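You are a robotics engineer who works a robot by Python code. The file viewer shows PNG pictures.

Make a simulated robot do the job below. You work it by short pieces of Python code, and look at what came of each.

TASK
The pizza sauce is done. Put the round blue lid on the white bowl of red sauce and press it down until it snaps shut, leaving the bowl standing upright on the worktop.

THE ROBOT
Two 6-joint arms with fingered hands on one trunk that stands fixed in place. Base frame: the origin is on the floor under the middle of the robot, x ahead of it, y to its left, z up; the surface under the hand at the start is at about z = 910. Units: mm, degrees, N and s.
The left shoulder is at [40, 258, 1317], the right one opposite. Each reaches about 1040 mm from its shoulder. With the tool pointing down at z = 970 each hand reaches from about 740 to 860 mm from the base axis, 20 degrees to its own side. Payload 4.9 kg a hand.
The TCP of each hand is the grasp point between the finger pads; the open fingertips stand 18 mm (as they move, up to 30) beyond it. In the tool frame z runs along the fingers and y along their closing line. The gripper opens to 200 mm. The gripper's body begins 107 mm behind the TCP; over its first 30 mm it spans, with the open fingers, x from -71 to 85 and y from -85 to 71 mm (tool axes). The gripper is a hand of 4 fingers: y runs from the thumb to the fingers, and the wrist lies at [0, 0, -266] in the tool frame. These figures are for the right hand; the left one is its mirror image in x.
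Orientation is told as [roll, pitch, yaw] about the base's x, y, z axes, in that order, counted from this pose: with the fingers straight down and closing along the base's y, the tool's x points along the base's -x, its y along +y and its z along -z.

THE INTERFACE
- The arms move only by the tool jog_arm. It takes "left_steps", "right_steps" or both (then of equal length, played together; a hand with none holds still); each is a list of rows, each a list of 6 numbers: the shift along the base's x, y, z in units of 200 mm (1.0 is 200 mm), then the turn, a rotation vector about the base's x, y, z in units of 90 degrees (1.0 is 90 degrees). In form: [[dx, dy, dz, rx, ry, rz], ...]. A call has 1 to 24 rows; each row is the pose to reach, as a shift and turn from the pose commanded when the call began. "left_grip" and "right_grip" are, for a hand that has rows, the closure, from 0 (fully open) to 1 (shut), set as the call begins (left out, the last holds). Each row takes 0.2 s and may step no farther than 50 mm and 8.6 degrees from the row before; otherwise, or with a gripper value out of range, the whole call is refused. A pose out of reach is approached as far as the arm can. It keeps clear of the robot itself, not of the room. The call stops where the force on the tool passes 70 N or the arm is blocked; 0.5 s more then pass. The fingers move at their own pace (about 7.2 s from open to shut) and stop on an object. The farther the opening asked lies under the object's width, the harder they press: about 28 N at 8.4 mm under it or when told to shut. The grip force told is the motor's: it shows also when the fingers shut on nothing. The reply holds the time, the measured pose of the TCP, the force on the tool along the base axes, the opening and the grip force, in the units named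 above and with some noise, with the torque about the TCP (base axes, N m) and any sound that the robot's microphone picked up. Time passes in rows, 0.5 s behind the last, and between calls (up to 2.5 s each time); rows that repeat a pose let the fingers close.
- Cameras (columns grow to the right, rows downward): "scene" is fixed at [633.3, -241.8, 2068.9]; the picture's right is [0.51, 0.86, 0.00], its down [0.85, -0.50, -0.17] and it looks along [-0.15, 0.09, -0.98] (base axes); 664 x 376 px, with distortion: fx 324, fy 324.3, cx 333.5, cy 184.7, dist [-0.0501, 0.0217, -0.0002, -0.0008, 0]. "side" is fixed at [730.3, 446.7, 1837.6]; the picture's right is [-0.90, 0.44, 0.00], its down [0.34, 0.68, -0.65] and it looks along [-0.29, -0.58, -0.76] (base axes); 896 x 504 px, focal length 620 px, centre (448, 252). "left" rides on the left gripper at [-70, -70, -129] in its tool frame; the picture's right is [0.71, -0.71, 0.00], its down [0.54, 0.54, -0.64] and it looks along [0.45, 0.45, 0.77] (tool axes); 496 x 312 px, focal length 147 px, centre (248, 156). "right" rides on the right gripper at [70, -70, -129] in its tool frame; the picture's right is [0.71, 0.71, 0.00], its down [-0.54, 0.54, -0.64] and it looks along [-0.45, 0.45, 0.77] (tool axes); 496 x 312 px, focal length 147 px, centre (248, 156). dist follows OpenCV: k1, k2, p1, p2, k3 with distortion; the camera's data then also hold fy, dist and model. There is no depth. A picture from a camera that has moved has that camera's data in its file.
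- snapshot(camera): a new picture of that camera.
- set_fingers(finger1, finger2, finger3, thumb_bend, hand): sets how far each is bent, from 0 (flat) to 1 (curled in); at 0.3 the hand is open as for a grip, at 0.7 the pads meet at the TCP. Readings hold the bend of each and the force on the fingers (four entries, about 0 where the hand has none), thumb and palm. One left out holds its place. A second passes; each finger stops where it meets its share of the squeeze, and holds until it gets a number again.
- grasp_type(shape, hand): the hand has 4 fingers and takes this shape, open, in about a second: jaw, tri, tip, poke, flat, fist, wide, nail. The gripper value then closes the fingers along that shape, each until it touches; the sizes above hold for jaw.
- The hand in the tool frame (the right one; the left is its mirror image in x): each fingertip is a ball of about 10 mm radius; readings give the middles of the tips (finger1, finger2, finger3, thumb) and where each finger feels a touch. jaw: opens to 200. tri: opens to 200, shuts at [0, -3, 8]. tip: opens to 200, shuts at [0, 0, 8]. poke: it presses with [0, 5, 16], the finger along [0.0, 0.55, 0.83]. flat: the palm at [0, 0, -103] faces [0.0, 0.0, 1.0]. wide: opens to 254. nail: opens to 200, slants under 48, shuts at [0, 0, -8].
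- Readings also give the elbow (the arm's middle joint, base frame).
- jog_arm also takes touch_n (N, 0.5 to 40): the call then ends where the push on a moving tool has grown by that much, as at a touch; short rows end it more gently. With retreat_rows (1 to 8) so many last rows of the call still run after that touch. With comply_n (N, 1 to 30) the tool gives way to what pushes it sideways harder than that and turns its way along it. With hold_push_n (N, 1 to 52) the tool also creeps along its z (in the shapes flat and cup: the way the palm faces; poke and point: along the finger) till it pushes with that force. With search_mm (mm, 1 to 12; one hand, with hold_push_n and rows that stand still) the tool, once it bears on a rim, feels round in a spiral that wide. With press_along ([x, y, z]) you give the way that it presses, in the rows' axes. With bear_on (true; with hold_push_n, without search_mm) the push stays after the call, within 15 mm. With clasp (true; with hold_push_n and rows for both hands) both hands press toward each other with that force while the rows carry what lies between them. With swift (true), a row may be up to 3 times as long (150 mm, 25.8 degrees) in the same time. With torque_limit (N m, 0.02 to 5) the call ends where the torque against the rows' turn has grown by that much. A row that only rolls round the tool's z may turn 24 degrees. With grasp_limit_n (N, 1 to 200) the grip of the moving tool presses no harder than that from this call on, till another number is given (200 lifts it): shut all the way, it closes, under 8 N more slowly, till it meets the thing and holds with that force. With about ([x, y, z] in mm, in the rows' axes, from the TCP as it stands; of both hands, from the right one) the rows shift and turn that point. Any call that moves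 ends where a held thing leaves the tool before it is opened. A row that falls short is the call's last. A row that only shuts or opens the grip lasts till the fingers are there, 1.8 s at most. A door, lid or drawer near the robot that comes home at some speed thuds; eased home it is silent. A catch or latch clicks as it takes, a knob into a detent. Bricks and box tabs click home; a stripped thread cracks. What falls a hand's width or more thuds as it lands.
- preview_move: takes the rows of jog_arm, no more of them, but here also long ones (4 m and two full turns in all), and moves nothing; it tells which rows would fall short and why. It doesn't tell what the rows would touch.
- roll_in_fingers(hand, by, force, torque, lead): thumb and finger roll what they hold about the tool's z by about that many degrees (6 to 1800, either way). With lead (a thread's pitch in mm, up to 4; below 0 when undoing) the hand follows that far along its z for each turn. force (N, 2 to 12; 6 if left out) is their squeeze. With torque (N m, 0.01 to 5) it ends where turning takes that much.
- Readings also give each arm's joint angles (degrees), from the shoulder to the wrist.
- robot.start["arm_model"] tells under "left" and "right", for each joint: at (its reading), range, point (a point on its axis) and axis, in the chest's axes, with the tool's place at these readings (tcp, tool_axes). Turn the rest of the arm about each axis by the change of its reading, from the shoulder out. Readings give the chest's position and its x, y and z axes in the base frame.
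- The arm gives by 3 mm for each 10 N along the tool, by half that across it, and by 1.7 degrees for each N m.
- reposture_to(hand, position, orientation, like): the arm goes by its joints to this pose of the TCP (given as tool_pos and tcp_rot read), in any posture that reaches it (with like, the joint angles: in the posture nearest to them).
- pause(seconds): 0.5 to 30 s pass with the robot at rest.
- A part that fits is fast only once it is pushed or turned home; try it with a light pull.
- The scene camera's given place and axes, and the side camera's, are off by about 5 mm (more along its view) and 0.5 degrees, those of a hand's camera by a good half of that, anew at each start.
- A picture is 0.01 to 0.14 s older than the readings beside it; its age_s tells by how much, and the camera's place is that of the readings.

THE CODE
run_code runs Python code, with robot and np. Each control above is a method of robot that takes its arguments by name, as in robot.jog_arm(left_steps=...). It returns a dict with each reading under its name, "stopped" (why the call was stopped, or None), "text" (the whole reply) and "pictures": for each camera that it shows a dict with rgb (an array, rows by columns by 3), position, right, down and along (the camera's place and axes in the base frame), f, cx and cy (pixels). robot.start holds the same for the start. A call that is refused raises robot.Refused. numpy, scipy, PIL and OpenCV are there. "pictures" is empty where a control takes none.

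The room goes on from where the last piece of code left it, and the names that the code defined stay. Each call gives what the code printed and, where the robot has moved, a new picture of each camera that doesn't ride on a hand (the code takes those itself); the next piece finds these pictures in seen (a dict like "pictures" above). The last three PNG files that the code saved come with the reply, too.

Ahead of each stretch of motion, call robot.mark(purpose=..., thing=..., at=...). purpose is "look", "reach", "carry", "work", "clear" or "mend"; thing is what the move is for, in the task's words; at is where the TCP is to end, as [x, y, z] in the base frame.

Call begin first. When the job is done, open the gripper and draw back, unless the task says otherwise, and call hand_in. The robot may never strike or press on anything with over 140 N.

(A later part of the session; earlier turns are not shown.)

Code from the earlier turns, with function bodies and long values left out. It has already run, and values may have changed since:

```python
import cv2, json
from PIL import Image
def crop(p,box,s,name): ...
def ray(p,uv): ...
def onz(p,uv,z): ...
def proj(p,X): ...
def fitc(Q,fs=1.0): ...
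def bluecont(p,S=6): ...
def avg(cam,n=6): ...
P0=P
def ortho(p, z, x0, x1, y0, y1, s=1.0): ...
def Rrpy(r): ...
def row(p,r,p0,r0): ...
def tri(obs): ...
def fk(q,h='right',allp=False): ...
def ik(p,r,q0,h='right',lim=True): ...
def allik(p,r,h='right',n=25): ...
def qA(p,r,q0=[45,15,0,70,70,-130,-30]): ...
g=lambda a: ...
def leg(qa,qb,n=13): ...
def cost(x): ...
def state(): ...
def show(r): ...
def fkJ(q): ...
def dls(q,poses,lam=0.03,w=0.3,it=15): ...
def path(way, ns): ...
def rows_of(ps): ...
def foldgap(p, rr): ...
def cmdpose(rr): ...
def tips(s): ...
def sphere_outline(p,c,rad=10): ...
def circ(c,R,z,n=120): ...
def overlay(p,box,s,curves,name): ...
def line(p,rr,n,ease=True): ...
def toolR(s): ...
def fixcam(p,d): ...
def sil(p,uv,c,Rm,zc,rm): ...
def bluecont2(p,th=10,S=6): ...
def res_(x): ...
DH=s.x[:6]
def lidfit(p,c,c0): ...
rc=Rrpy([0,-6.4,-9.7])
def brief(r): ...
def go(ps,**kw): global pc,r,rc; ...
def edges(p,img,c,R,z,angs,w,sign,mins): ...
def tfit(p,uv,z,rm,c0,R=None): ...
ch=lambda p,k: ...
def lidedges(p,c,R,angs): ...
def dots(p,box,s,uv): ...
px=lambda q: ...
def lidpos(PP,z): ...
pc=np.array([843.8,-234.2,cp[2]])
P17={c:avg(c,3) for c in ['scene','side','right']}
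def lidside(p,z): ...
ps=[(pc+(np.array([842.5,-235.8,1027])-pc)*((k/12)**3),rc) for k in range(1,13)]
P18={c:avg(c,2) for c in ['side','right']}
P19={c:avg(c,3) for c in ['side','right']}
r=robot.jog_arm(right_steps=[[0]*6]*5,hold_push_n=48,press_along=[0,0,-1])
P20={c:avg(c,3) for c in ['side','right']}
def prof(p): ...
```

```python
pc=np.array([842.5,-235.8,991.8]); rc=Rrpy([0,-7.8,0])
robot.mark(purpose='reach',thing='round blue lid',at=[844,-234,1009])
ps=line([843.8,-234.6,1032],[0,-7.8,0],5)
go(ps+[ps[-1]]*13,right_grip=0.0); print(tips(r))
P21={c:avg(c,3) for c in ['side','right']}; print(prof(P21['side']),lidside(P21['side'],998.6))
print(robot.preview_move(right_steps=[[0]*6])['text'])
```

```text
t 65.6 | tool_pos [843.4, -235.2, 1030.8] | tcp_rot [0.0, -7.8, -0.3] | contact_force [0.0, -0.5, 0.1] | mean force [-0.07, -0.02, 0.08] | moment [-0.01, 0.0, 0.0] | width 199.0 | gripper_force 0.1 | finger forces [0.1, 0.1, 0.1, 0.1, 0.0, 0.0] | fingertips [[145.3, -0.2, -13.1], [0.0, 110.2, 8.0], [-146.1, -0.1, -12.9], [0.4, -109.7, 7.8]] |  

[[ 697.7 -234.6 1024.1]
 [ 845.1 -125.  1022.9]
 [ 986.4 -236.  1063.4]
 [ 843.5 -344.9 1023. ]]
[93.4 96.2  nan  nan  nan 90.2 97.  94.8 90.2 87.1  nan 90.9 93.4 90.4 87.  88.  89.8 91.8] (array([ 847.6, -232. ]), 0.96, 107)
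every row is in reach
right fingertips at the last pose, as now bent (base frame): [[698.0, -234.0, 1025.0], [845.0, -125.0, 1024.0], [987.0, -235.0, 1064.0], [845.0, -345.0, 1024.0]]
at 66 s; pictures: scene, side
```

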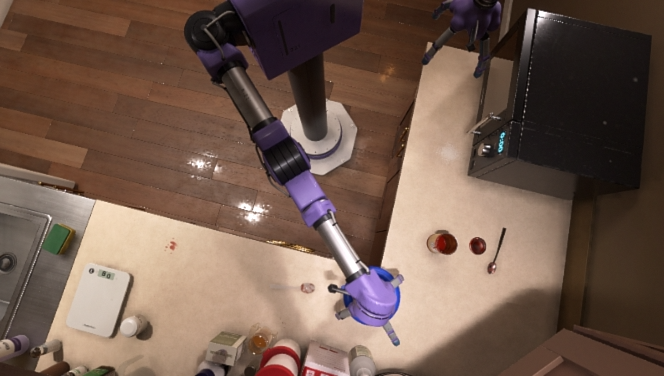

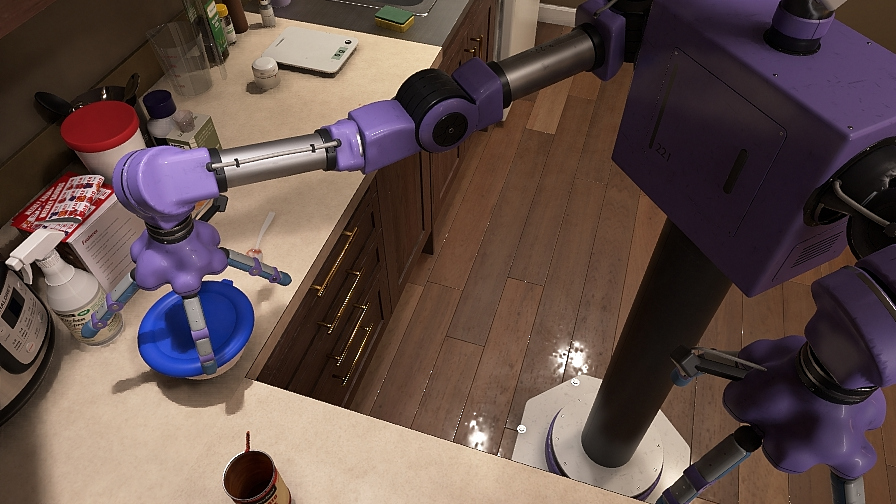

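```python
P21['scene']=avg('scene',3)
def lidside2(p,z,c0):
    c=bluecont(p); c=c[::len(c)//240]; cc=proj(p,[*c0,z])[0]; u=(cc-c)/np.linalg.norm(cc-c,axis=1)[:,None]
    px=lambda q:p['rgb'][q[:,1].round().astype(int),q[:,0].round().astype(int)].astype(int)
    c=c[px(c+2*u)[:,0]<60]; return fitc(onz(p,c,z))
for X in (P17,P20,P21):
    ph=fixcam(X['right'],DH)
    print('side',lidside2(X['side'],998,[846,-233]),'hand',fitc(onz(ph,bluecont(X['right']),1000)))
Image.fromarray(np.hstack([dots(X['side'],(125,265,270,400),5,np.zeros((0,2))) for X in (P17,P21)])).save('a.png')
overlay(P21['right'],(60,0,440,250),3,[],'b.png')
```

```text
side (array([ 845.1, -239.6,   92.1]), np.float64(1.0217304161770784)) hand (array([ 845.1, -236.6,   89.3]), np.float64(1.000036491241751))
side (array([ 845.4, -236.3,   89.9]), np.float64(0.5578430846922302)) hand (array([ 845.4, -236.3,   88.3]), np.float64(1.236334330433344))
side (array([ 848.4, -229.9,   91.3]), np.float64(1.1467772344240146)) hand (array([ 849. , -228.1,   88.9]), np.float64(0.7822499623688586))
at 66 s; pictures: a.png, b.png
```

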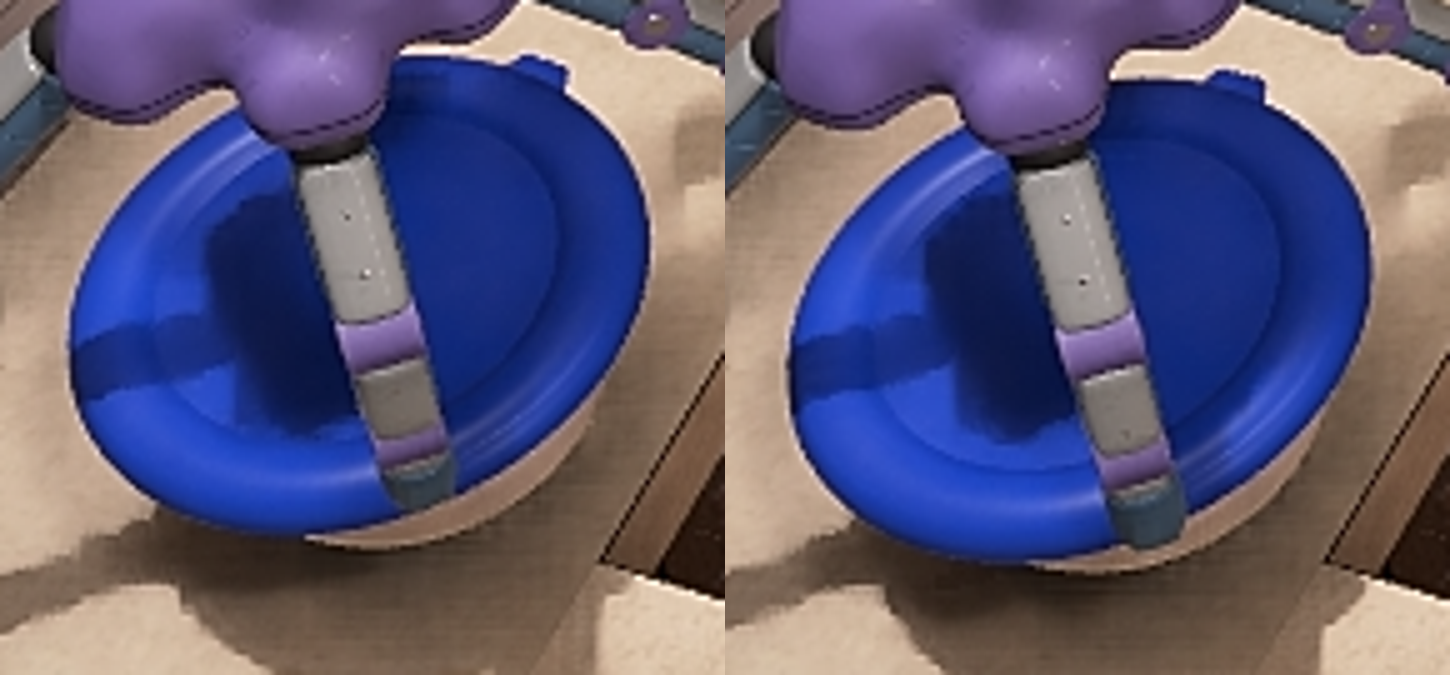

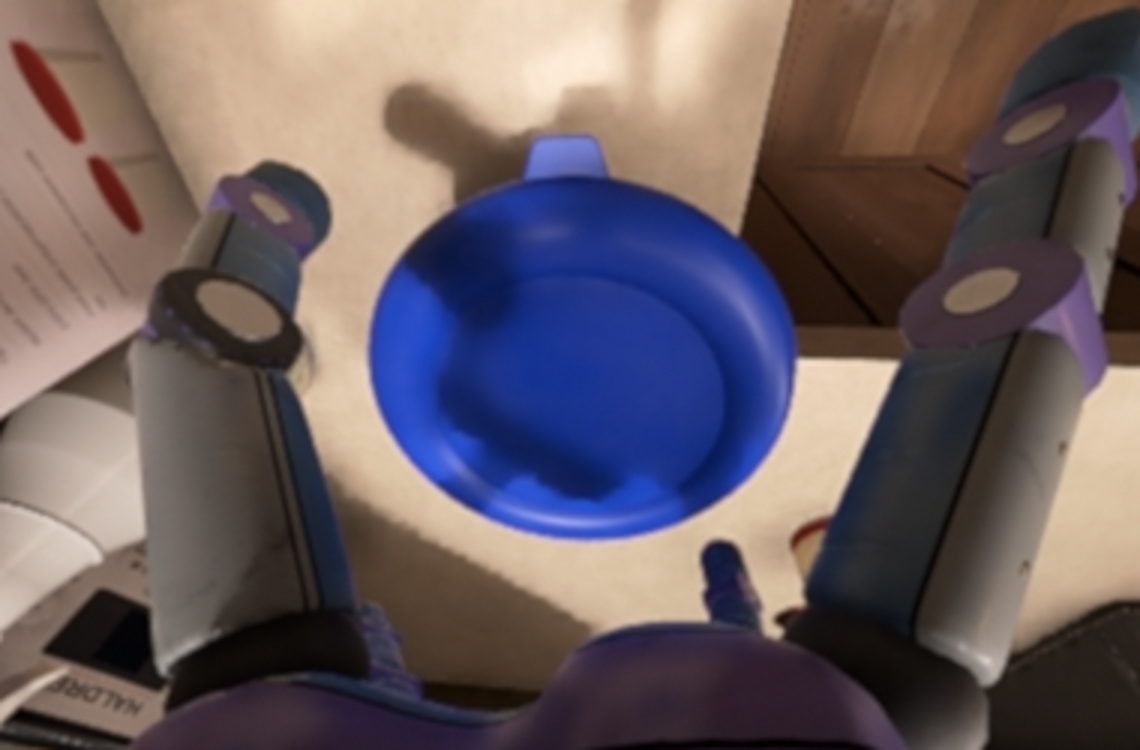

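```python
ps=path([(pc,[0,-7.8,0]),([847.8,-227.5,1023],[0,-8.5,0]),([848,-227.3,1007],[0,-8.6,0])],[2,3])
pv=robot.preview_move(right_steps=rows_of(ps))['text']; print(pv); assert 'every row' in pv
robot.mark(purpose='reach',thing='round blue lid',at=[848,-227,1007])
go(ps); assert max(r['right_finger forces'])<1
go([(pc,rc)]*2,right_grip=1.0,grasp_limit_n=5); print(tips(r))
P22={c:avg(c,3) for c in ['side','right']}; S22=r
overlay(P22['right'],(60,0,440,250),3,[],'a.png')
```

```text
every row is in reach
right fingertips at the last pose, as now bent (base frame): [[702.0, -227.0, 998.0], [850.0, -117.0, 999.0], [991.0, -228.0, 1041.0], [849.0, -337.0, 999.0]]
t 67.0 | tool_pos [848.2, -226.8, 1005.5] | tcp_rot [0.0, -8.6, -0.2] | contact_force [0.2, -1.0, 0.2] | moment [0.0, -0.03, -0.02] | width 199.0 | gripper_force 0.0 | finger forces [0.0, 0.1, 0.1, 0.1, 0.0, 0.0] | fingertips [[145.3, -0.2, -13.1], [0.0, 110.2, 8.0], [-146.1, -0.1, -12.9], [0.4, -109.7, 7.8]] |  

t 68.9 | tool_pos [847.0, -227.4, 1006.8] | tcp_rot [-0.1, -8.6, -0.2] | contact_force [-0.1, 1.6, -0.1] | mean force [-0.24, 0.52, 0.02] | moment [-0.03, 0.0, -0.01] | width 178.4 | gripper_force 5.1 | finger forces [0.0, 4.8, 0.1, 0.1, 3.1, 0.0] | fingertips [[128.0, -0.1, 0.1], [0.5, 98.2, 8.1], [-128.8, 0.2, -0.1], [-0.1, -99.0, 7.8]] | touch [None, [1.1, 90.7, 9.1], None, [-1.5, -91.1, 10.3]] |  

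[[ 720.5 -227.1  987.6]
 [ 848.1 -129.2  998.5]
 [ 974.3 -227.6 1026.2]
 [ 847.9 -326.4  999.3]]
at 69 s; pictures: scene, side, a.png
```

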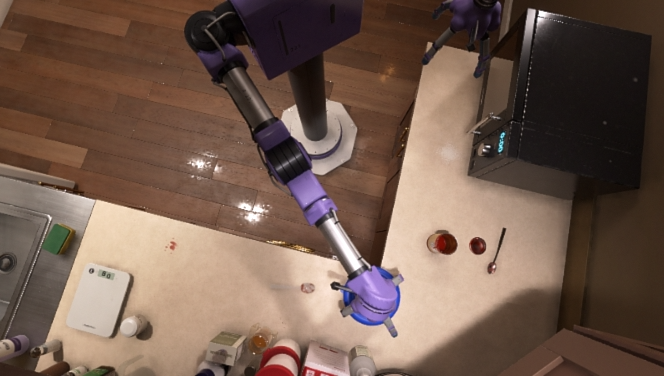

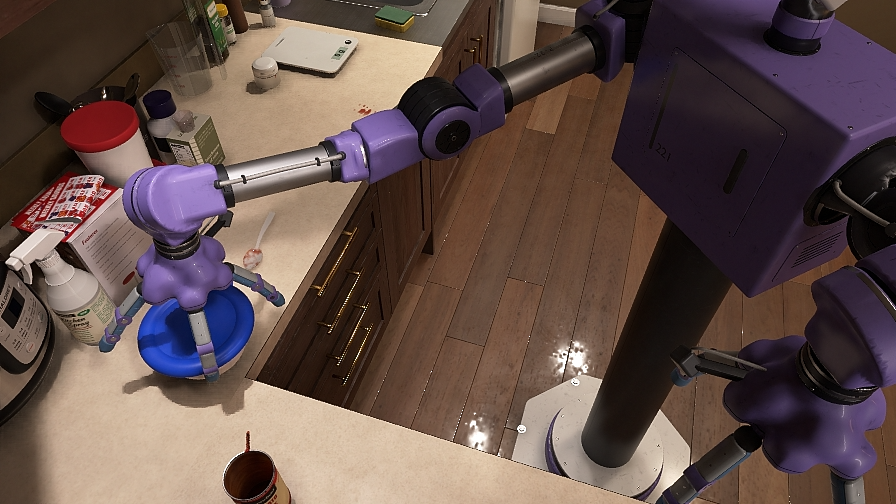

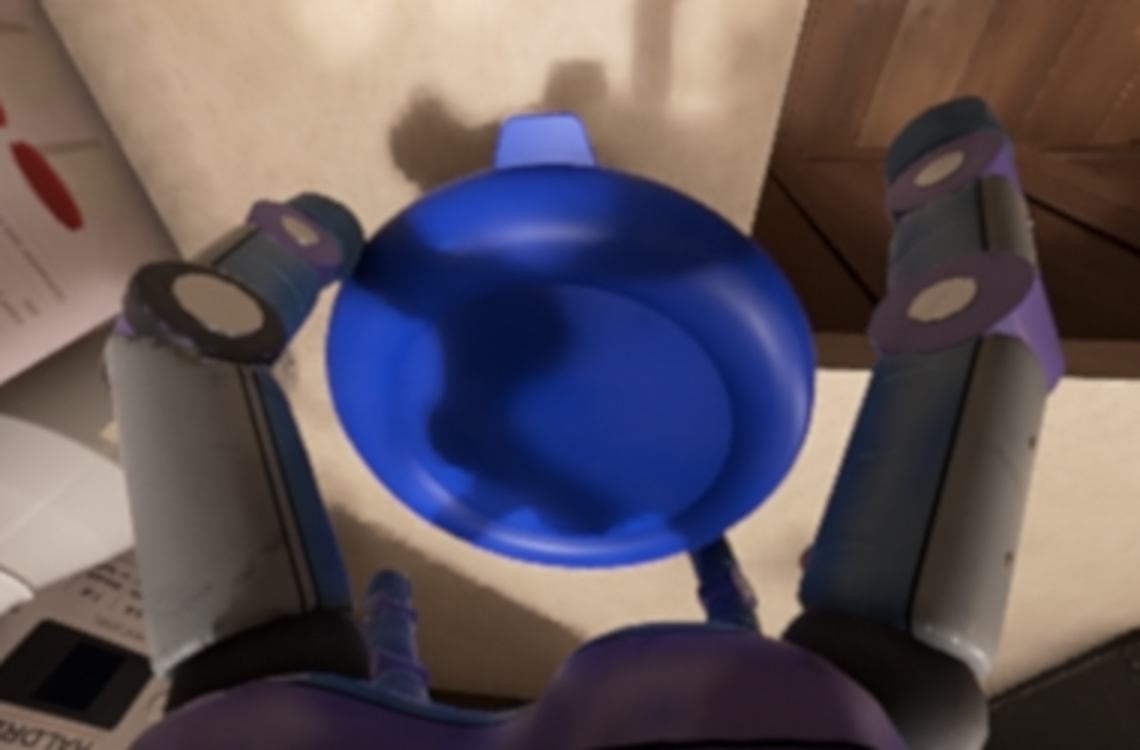

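```python
robot.mark(purpose='work',thing='round blue lid',at=[848,-227,1012])
ps=line([848,-227.3,1012],[0,-8.6,0],4,False)
go(ps+[ps[-1]]*2)
P23={c:avg(c,3) for c in ['side','right']}
for box in [(140,330,190,380),(235,300,258,345),(215,360,240,382)]:
    a,b=[X['side']['rgb'][box[1]:box[3],box[0]:box[2],0].astype(np.float32) for X in (P22,P23)]
    M=np.eye(2,3,dtype=np.float32); cv2.findTransformECC(a,b,M,cv2.MOTION_TRANSLATION); print(box,np.round(M[:,2],2).tolist())
Image.fromarray(np.hstack([dots(X['side'],(125,265,270,400),5,np.zeros((0,2))) for X in (P22,P23)])).save('a.png')
```

```text
t 70.3 | tool_pos [846.4, -227.5, 1010.3] | tcp_rot [0.0, -8.6, -0.2] | contact_force [0.0, -1.1, -2.3] | mean force [-0.59, -0.41, -2.8] | moment [0.04, -0.01, -0.02] | width 184.5 | gripper_force 4.7 | finger forces [0.0, 3.4, 0.0, 0.0, 3.8, 0.0] | fingertips [[121.3, 0.0, 3.5], [-0.3, 96.6, 8.9], [-121.4, -0.1, 4.7], [-0.4, -99.3, 9.9]] | touch [None, [0.9, 89.5, 10.5], None, [0.3, -92.0, 9.5]] |  

(140, 330, 190, 380) [0.49000000953674316, -0.6700000166893005]
(235, 300, 258, 345) [0.1599999964237213, -0.6100000143051147]
(215, 360, 240, 382) [-0.36000001430511475, -0.550000011920929]
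at 70 s; pictures: scene, side, a.png
```

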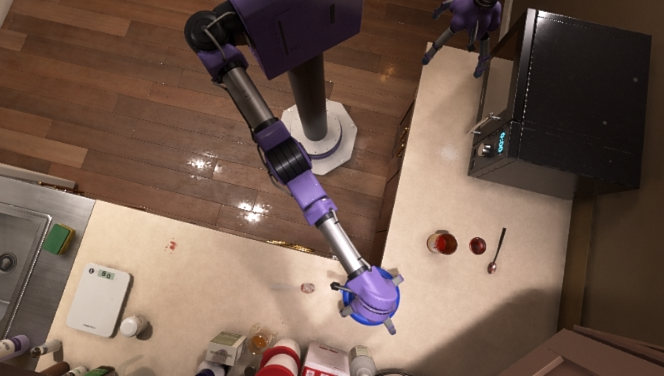

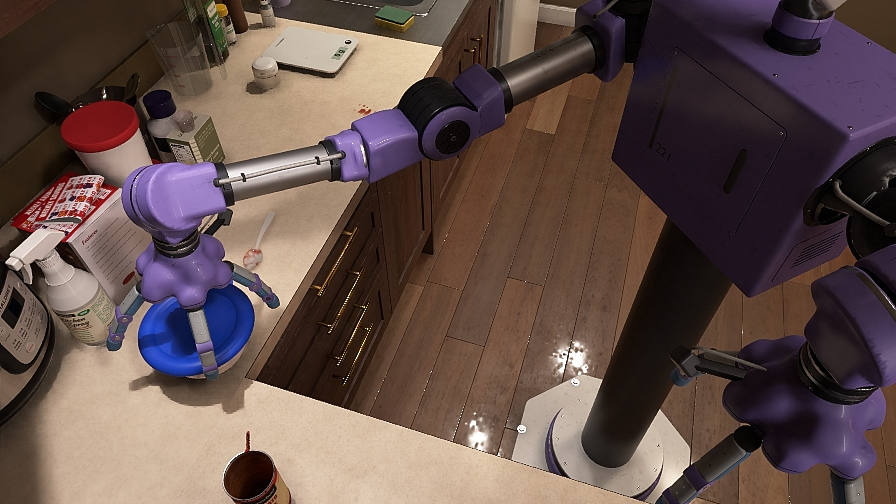

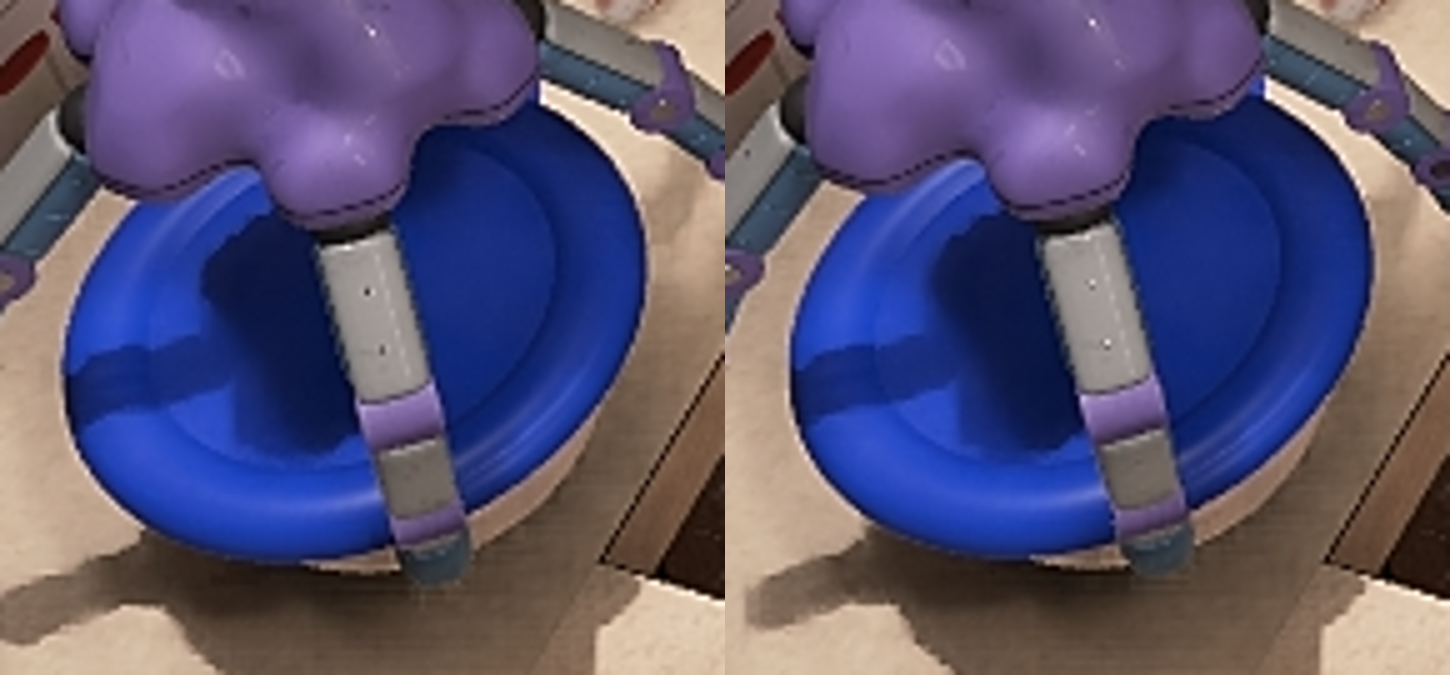

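```python
robot.mark(purpose='clear',thing='round blue lid',at=[815,-235,1135])
go(line([848,-227.3,1007.5],[0,-8.6,0],2,False))
go([(pc,rc)],right_grip=0.0)
assert r['right_width']>193 and max(r['right_finger forces'])<0.8
ps=path([(pc,[0,-8.6,0]),([847,-227.5,1042],[0,-8.8,0]),([815,-235,1135],[0,-13,0])],[3,6])
pv=robot.preview_move(right_steps=rows_of(ps))['text']; print(pv); assert 'every row' in pv
go(ps)
PF={c:avg(c,3) for c in ['scene','side','right']}
print(lidside2(PF['side'],998,[848,-230]),fitc(onz(fixcam(PF['right'],DH),bluecont(PF['right']),1000)))
Image.fromarray(np.hstack([dots(X['side'],(0,0,420,504),2,np.zeros((0,2))) for X in (P0,PF)])).save('a.png')
overlay(PF['right'],(60,0,440,250),3,[],'b.png')
```

```text
t 71.0 | tool_pos [847.3, -227.5, 1008.4] | tcp_rot [-0.1, -8.7, -0.2] | contact_force [-1.2, -0.6, 2.0] | moment [0.01, 0.01, -0.05] | width 184.3 | gripper_force 4.7 | finger forces [0.1, 3.7, 0.0, 0.0, 4.0, 0.0] | fingertips [[121.3, 0.0, 3.5], [1.1, 97.0, 8.8], [-121.4, -0.1, 4.7], [0.1, -99.9, 8.3]] | touch [None, [1.5, 88.7, 10.2], None, [-0.5, -92.3, 9.8]] |  

t 72.3 | tool_pos [847.2, -227.0, 1007.3] | tcp_rot [0.0, -8.8, -0.2] | contact_force [-0.6, 0.5, -0.2] | mean force [-0.3, -0.09, 0.86] | moment [0.02, -0.02, 0.0] | width 199.9 | gripper_force 0.2 | finger forces [0.1, 0.1, 0.0, 0.0, 0.0, 0.1] | fingertips [[146.0, 0.9, -12.7], [0.1, 110.6, 7.9], [-145.0, -0.4, -12.7], [0.1, -110.2, 7.7]] |  

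every row is in reach
right fingertips at the last pose, as now bent (base frame): [[670.0, -235.0, 1115.0], [817.0, -125.0, 1127.0], [954.0, -235.0, 1180.0], [817.0, -345.0, 1127.0]]
t 74.6 | tool_pos [814.5, -234.4, 1134.2] | tcp_rot [-0.2, -13.1, -0.2] | contact_force [0.8, 0.2, -0.2] | moment [-0.03, 0.04, 0.02] | width 200.0 | gripper_force 0.1 | finger forces [0.0, 0.1, 0.0, 0.1, 0.0, 0.1] | fingertips [[146.0, 0.9, -12.7], [0.1, 110.6, 7.9], [-146.0, -0.1, -13.0], [0.1, -110.2, 7.7]] |  

(array([ 847.5, -232.5,   92.5]), np.float64(0.9081073499567083)) (array([ 846. , -231.2,   88.9]), np.float64(0.43961931608092186))
at 75 s; pictures: scene, side, a.png, b.png
```

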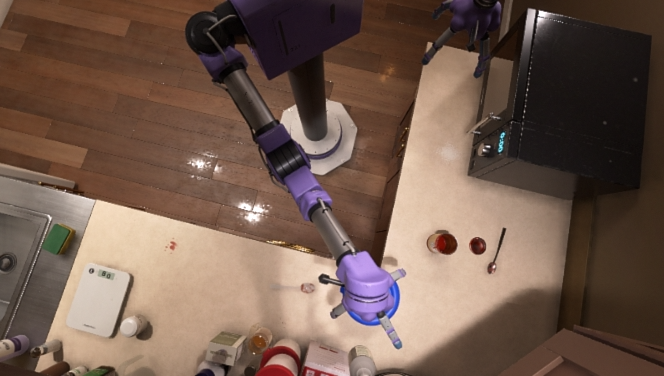

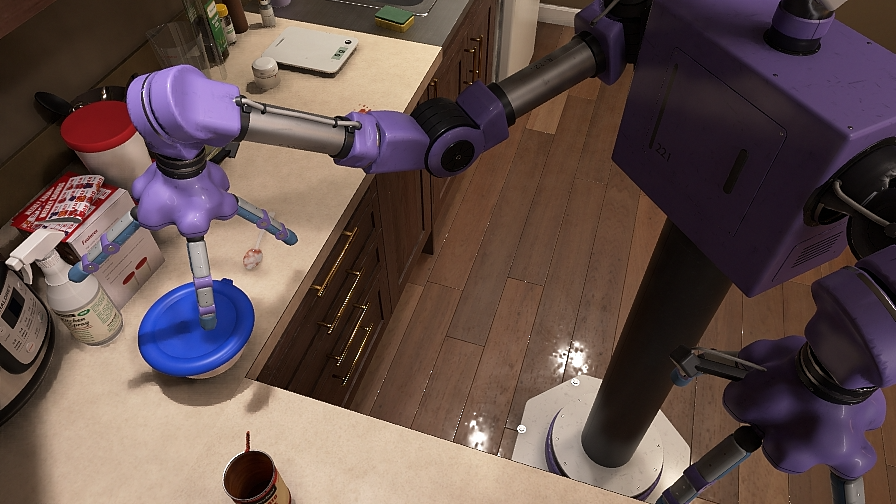

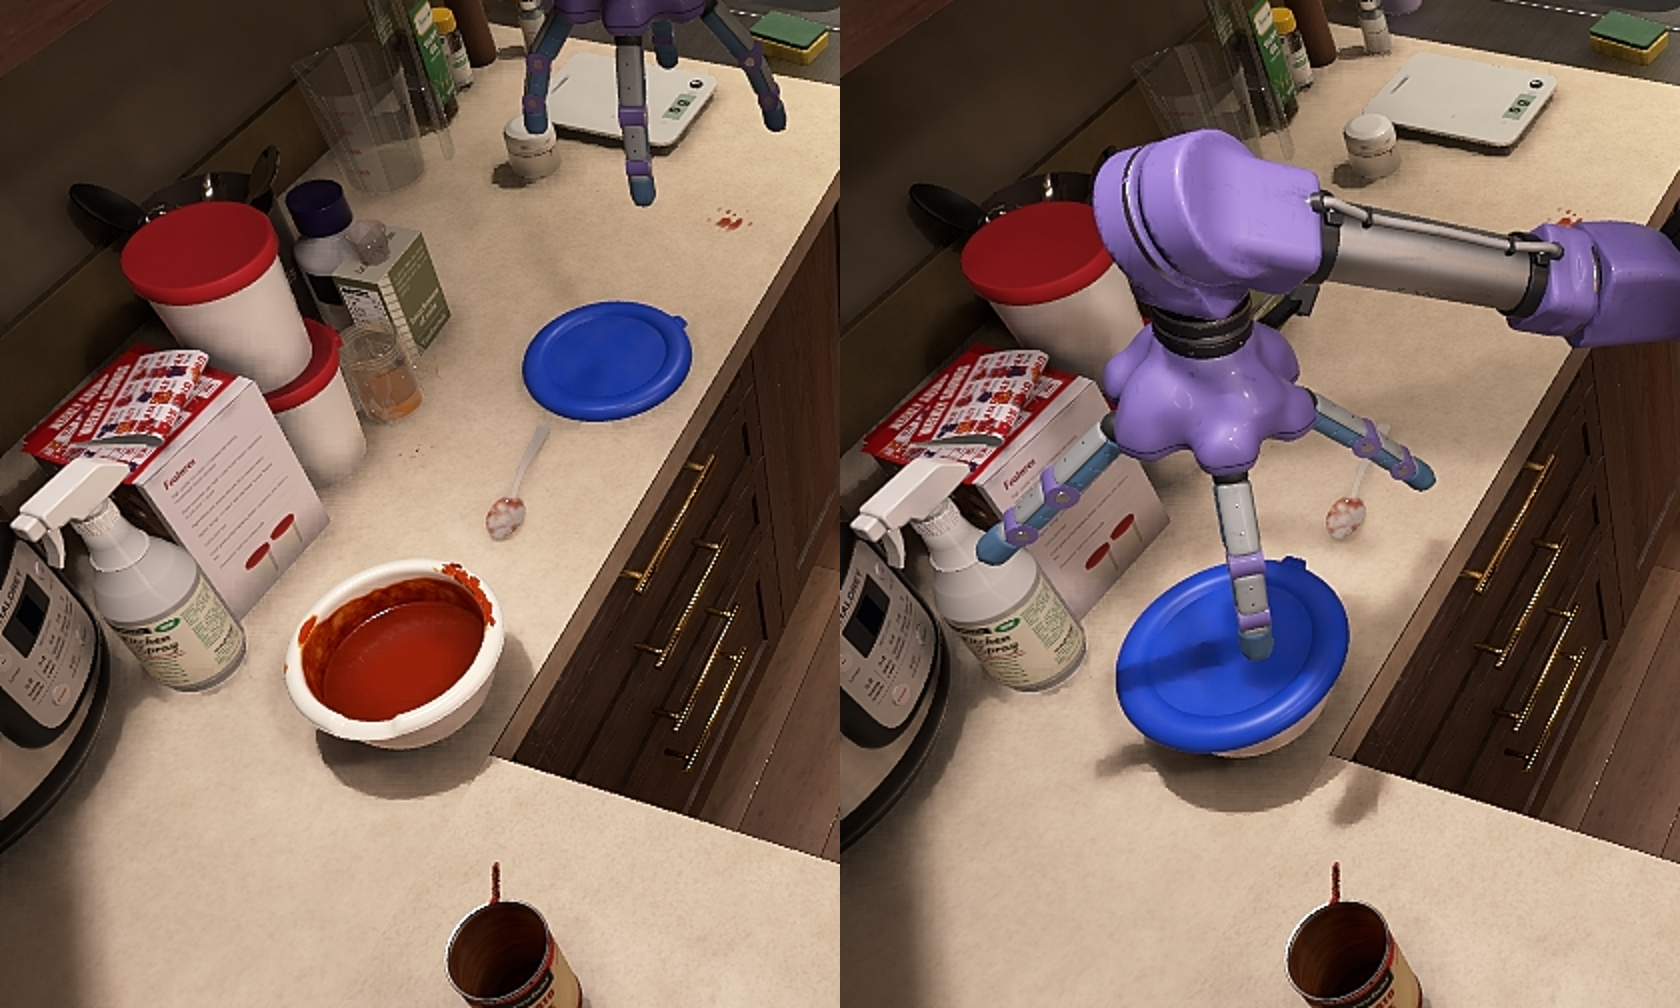

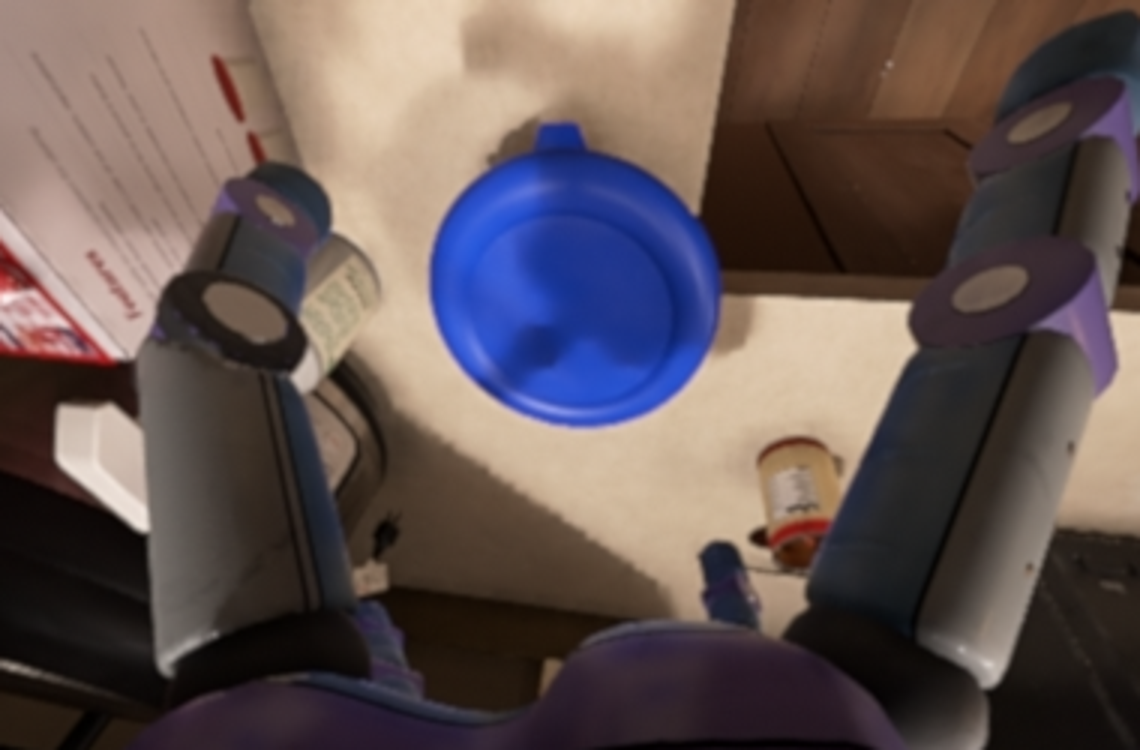

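Request:
hand_in()

```text
Handed in.
```

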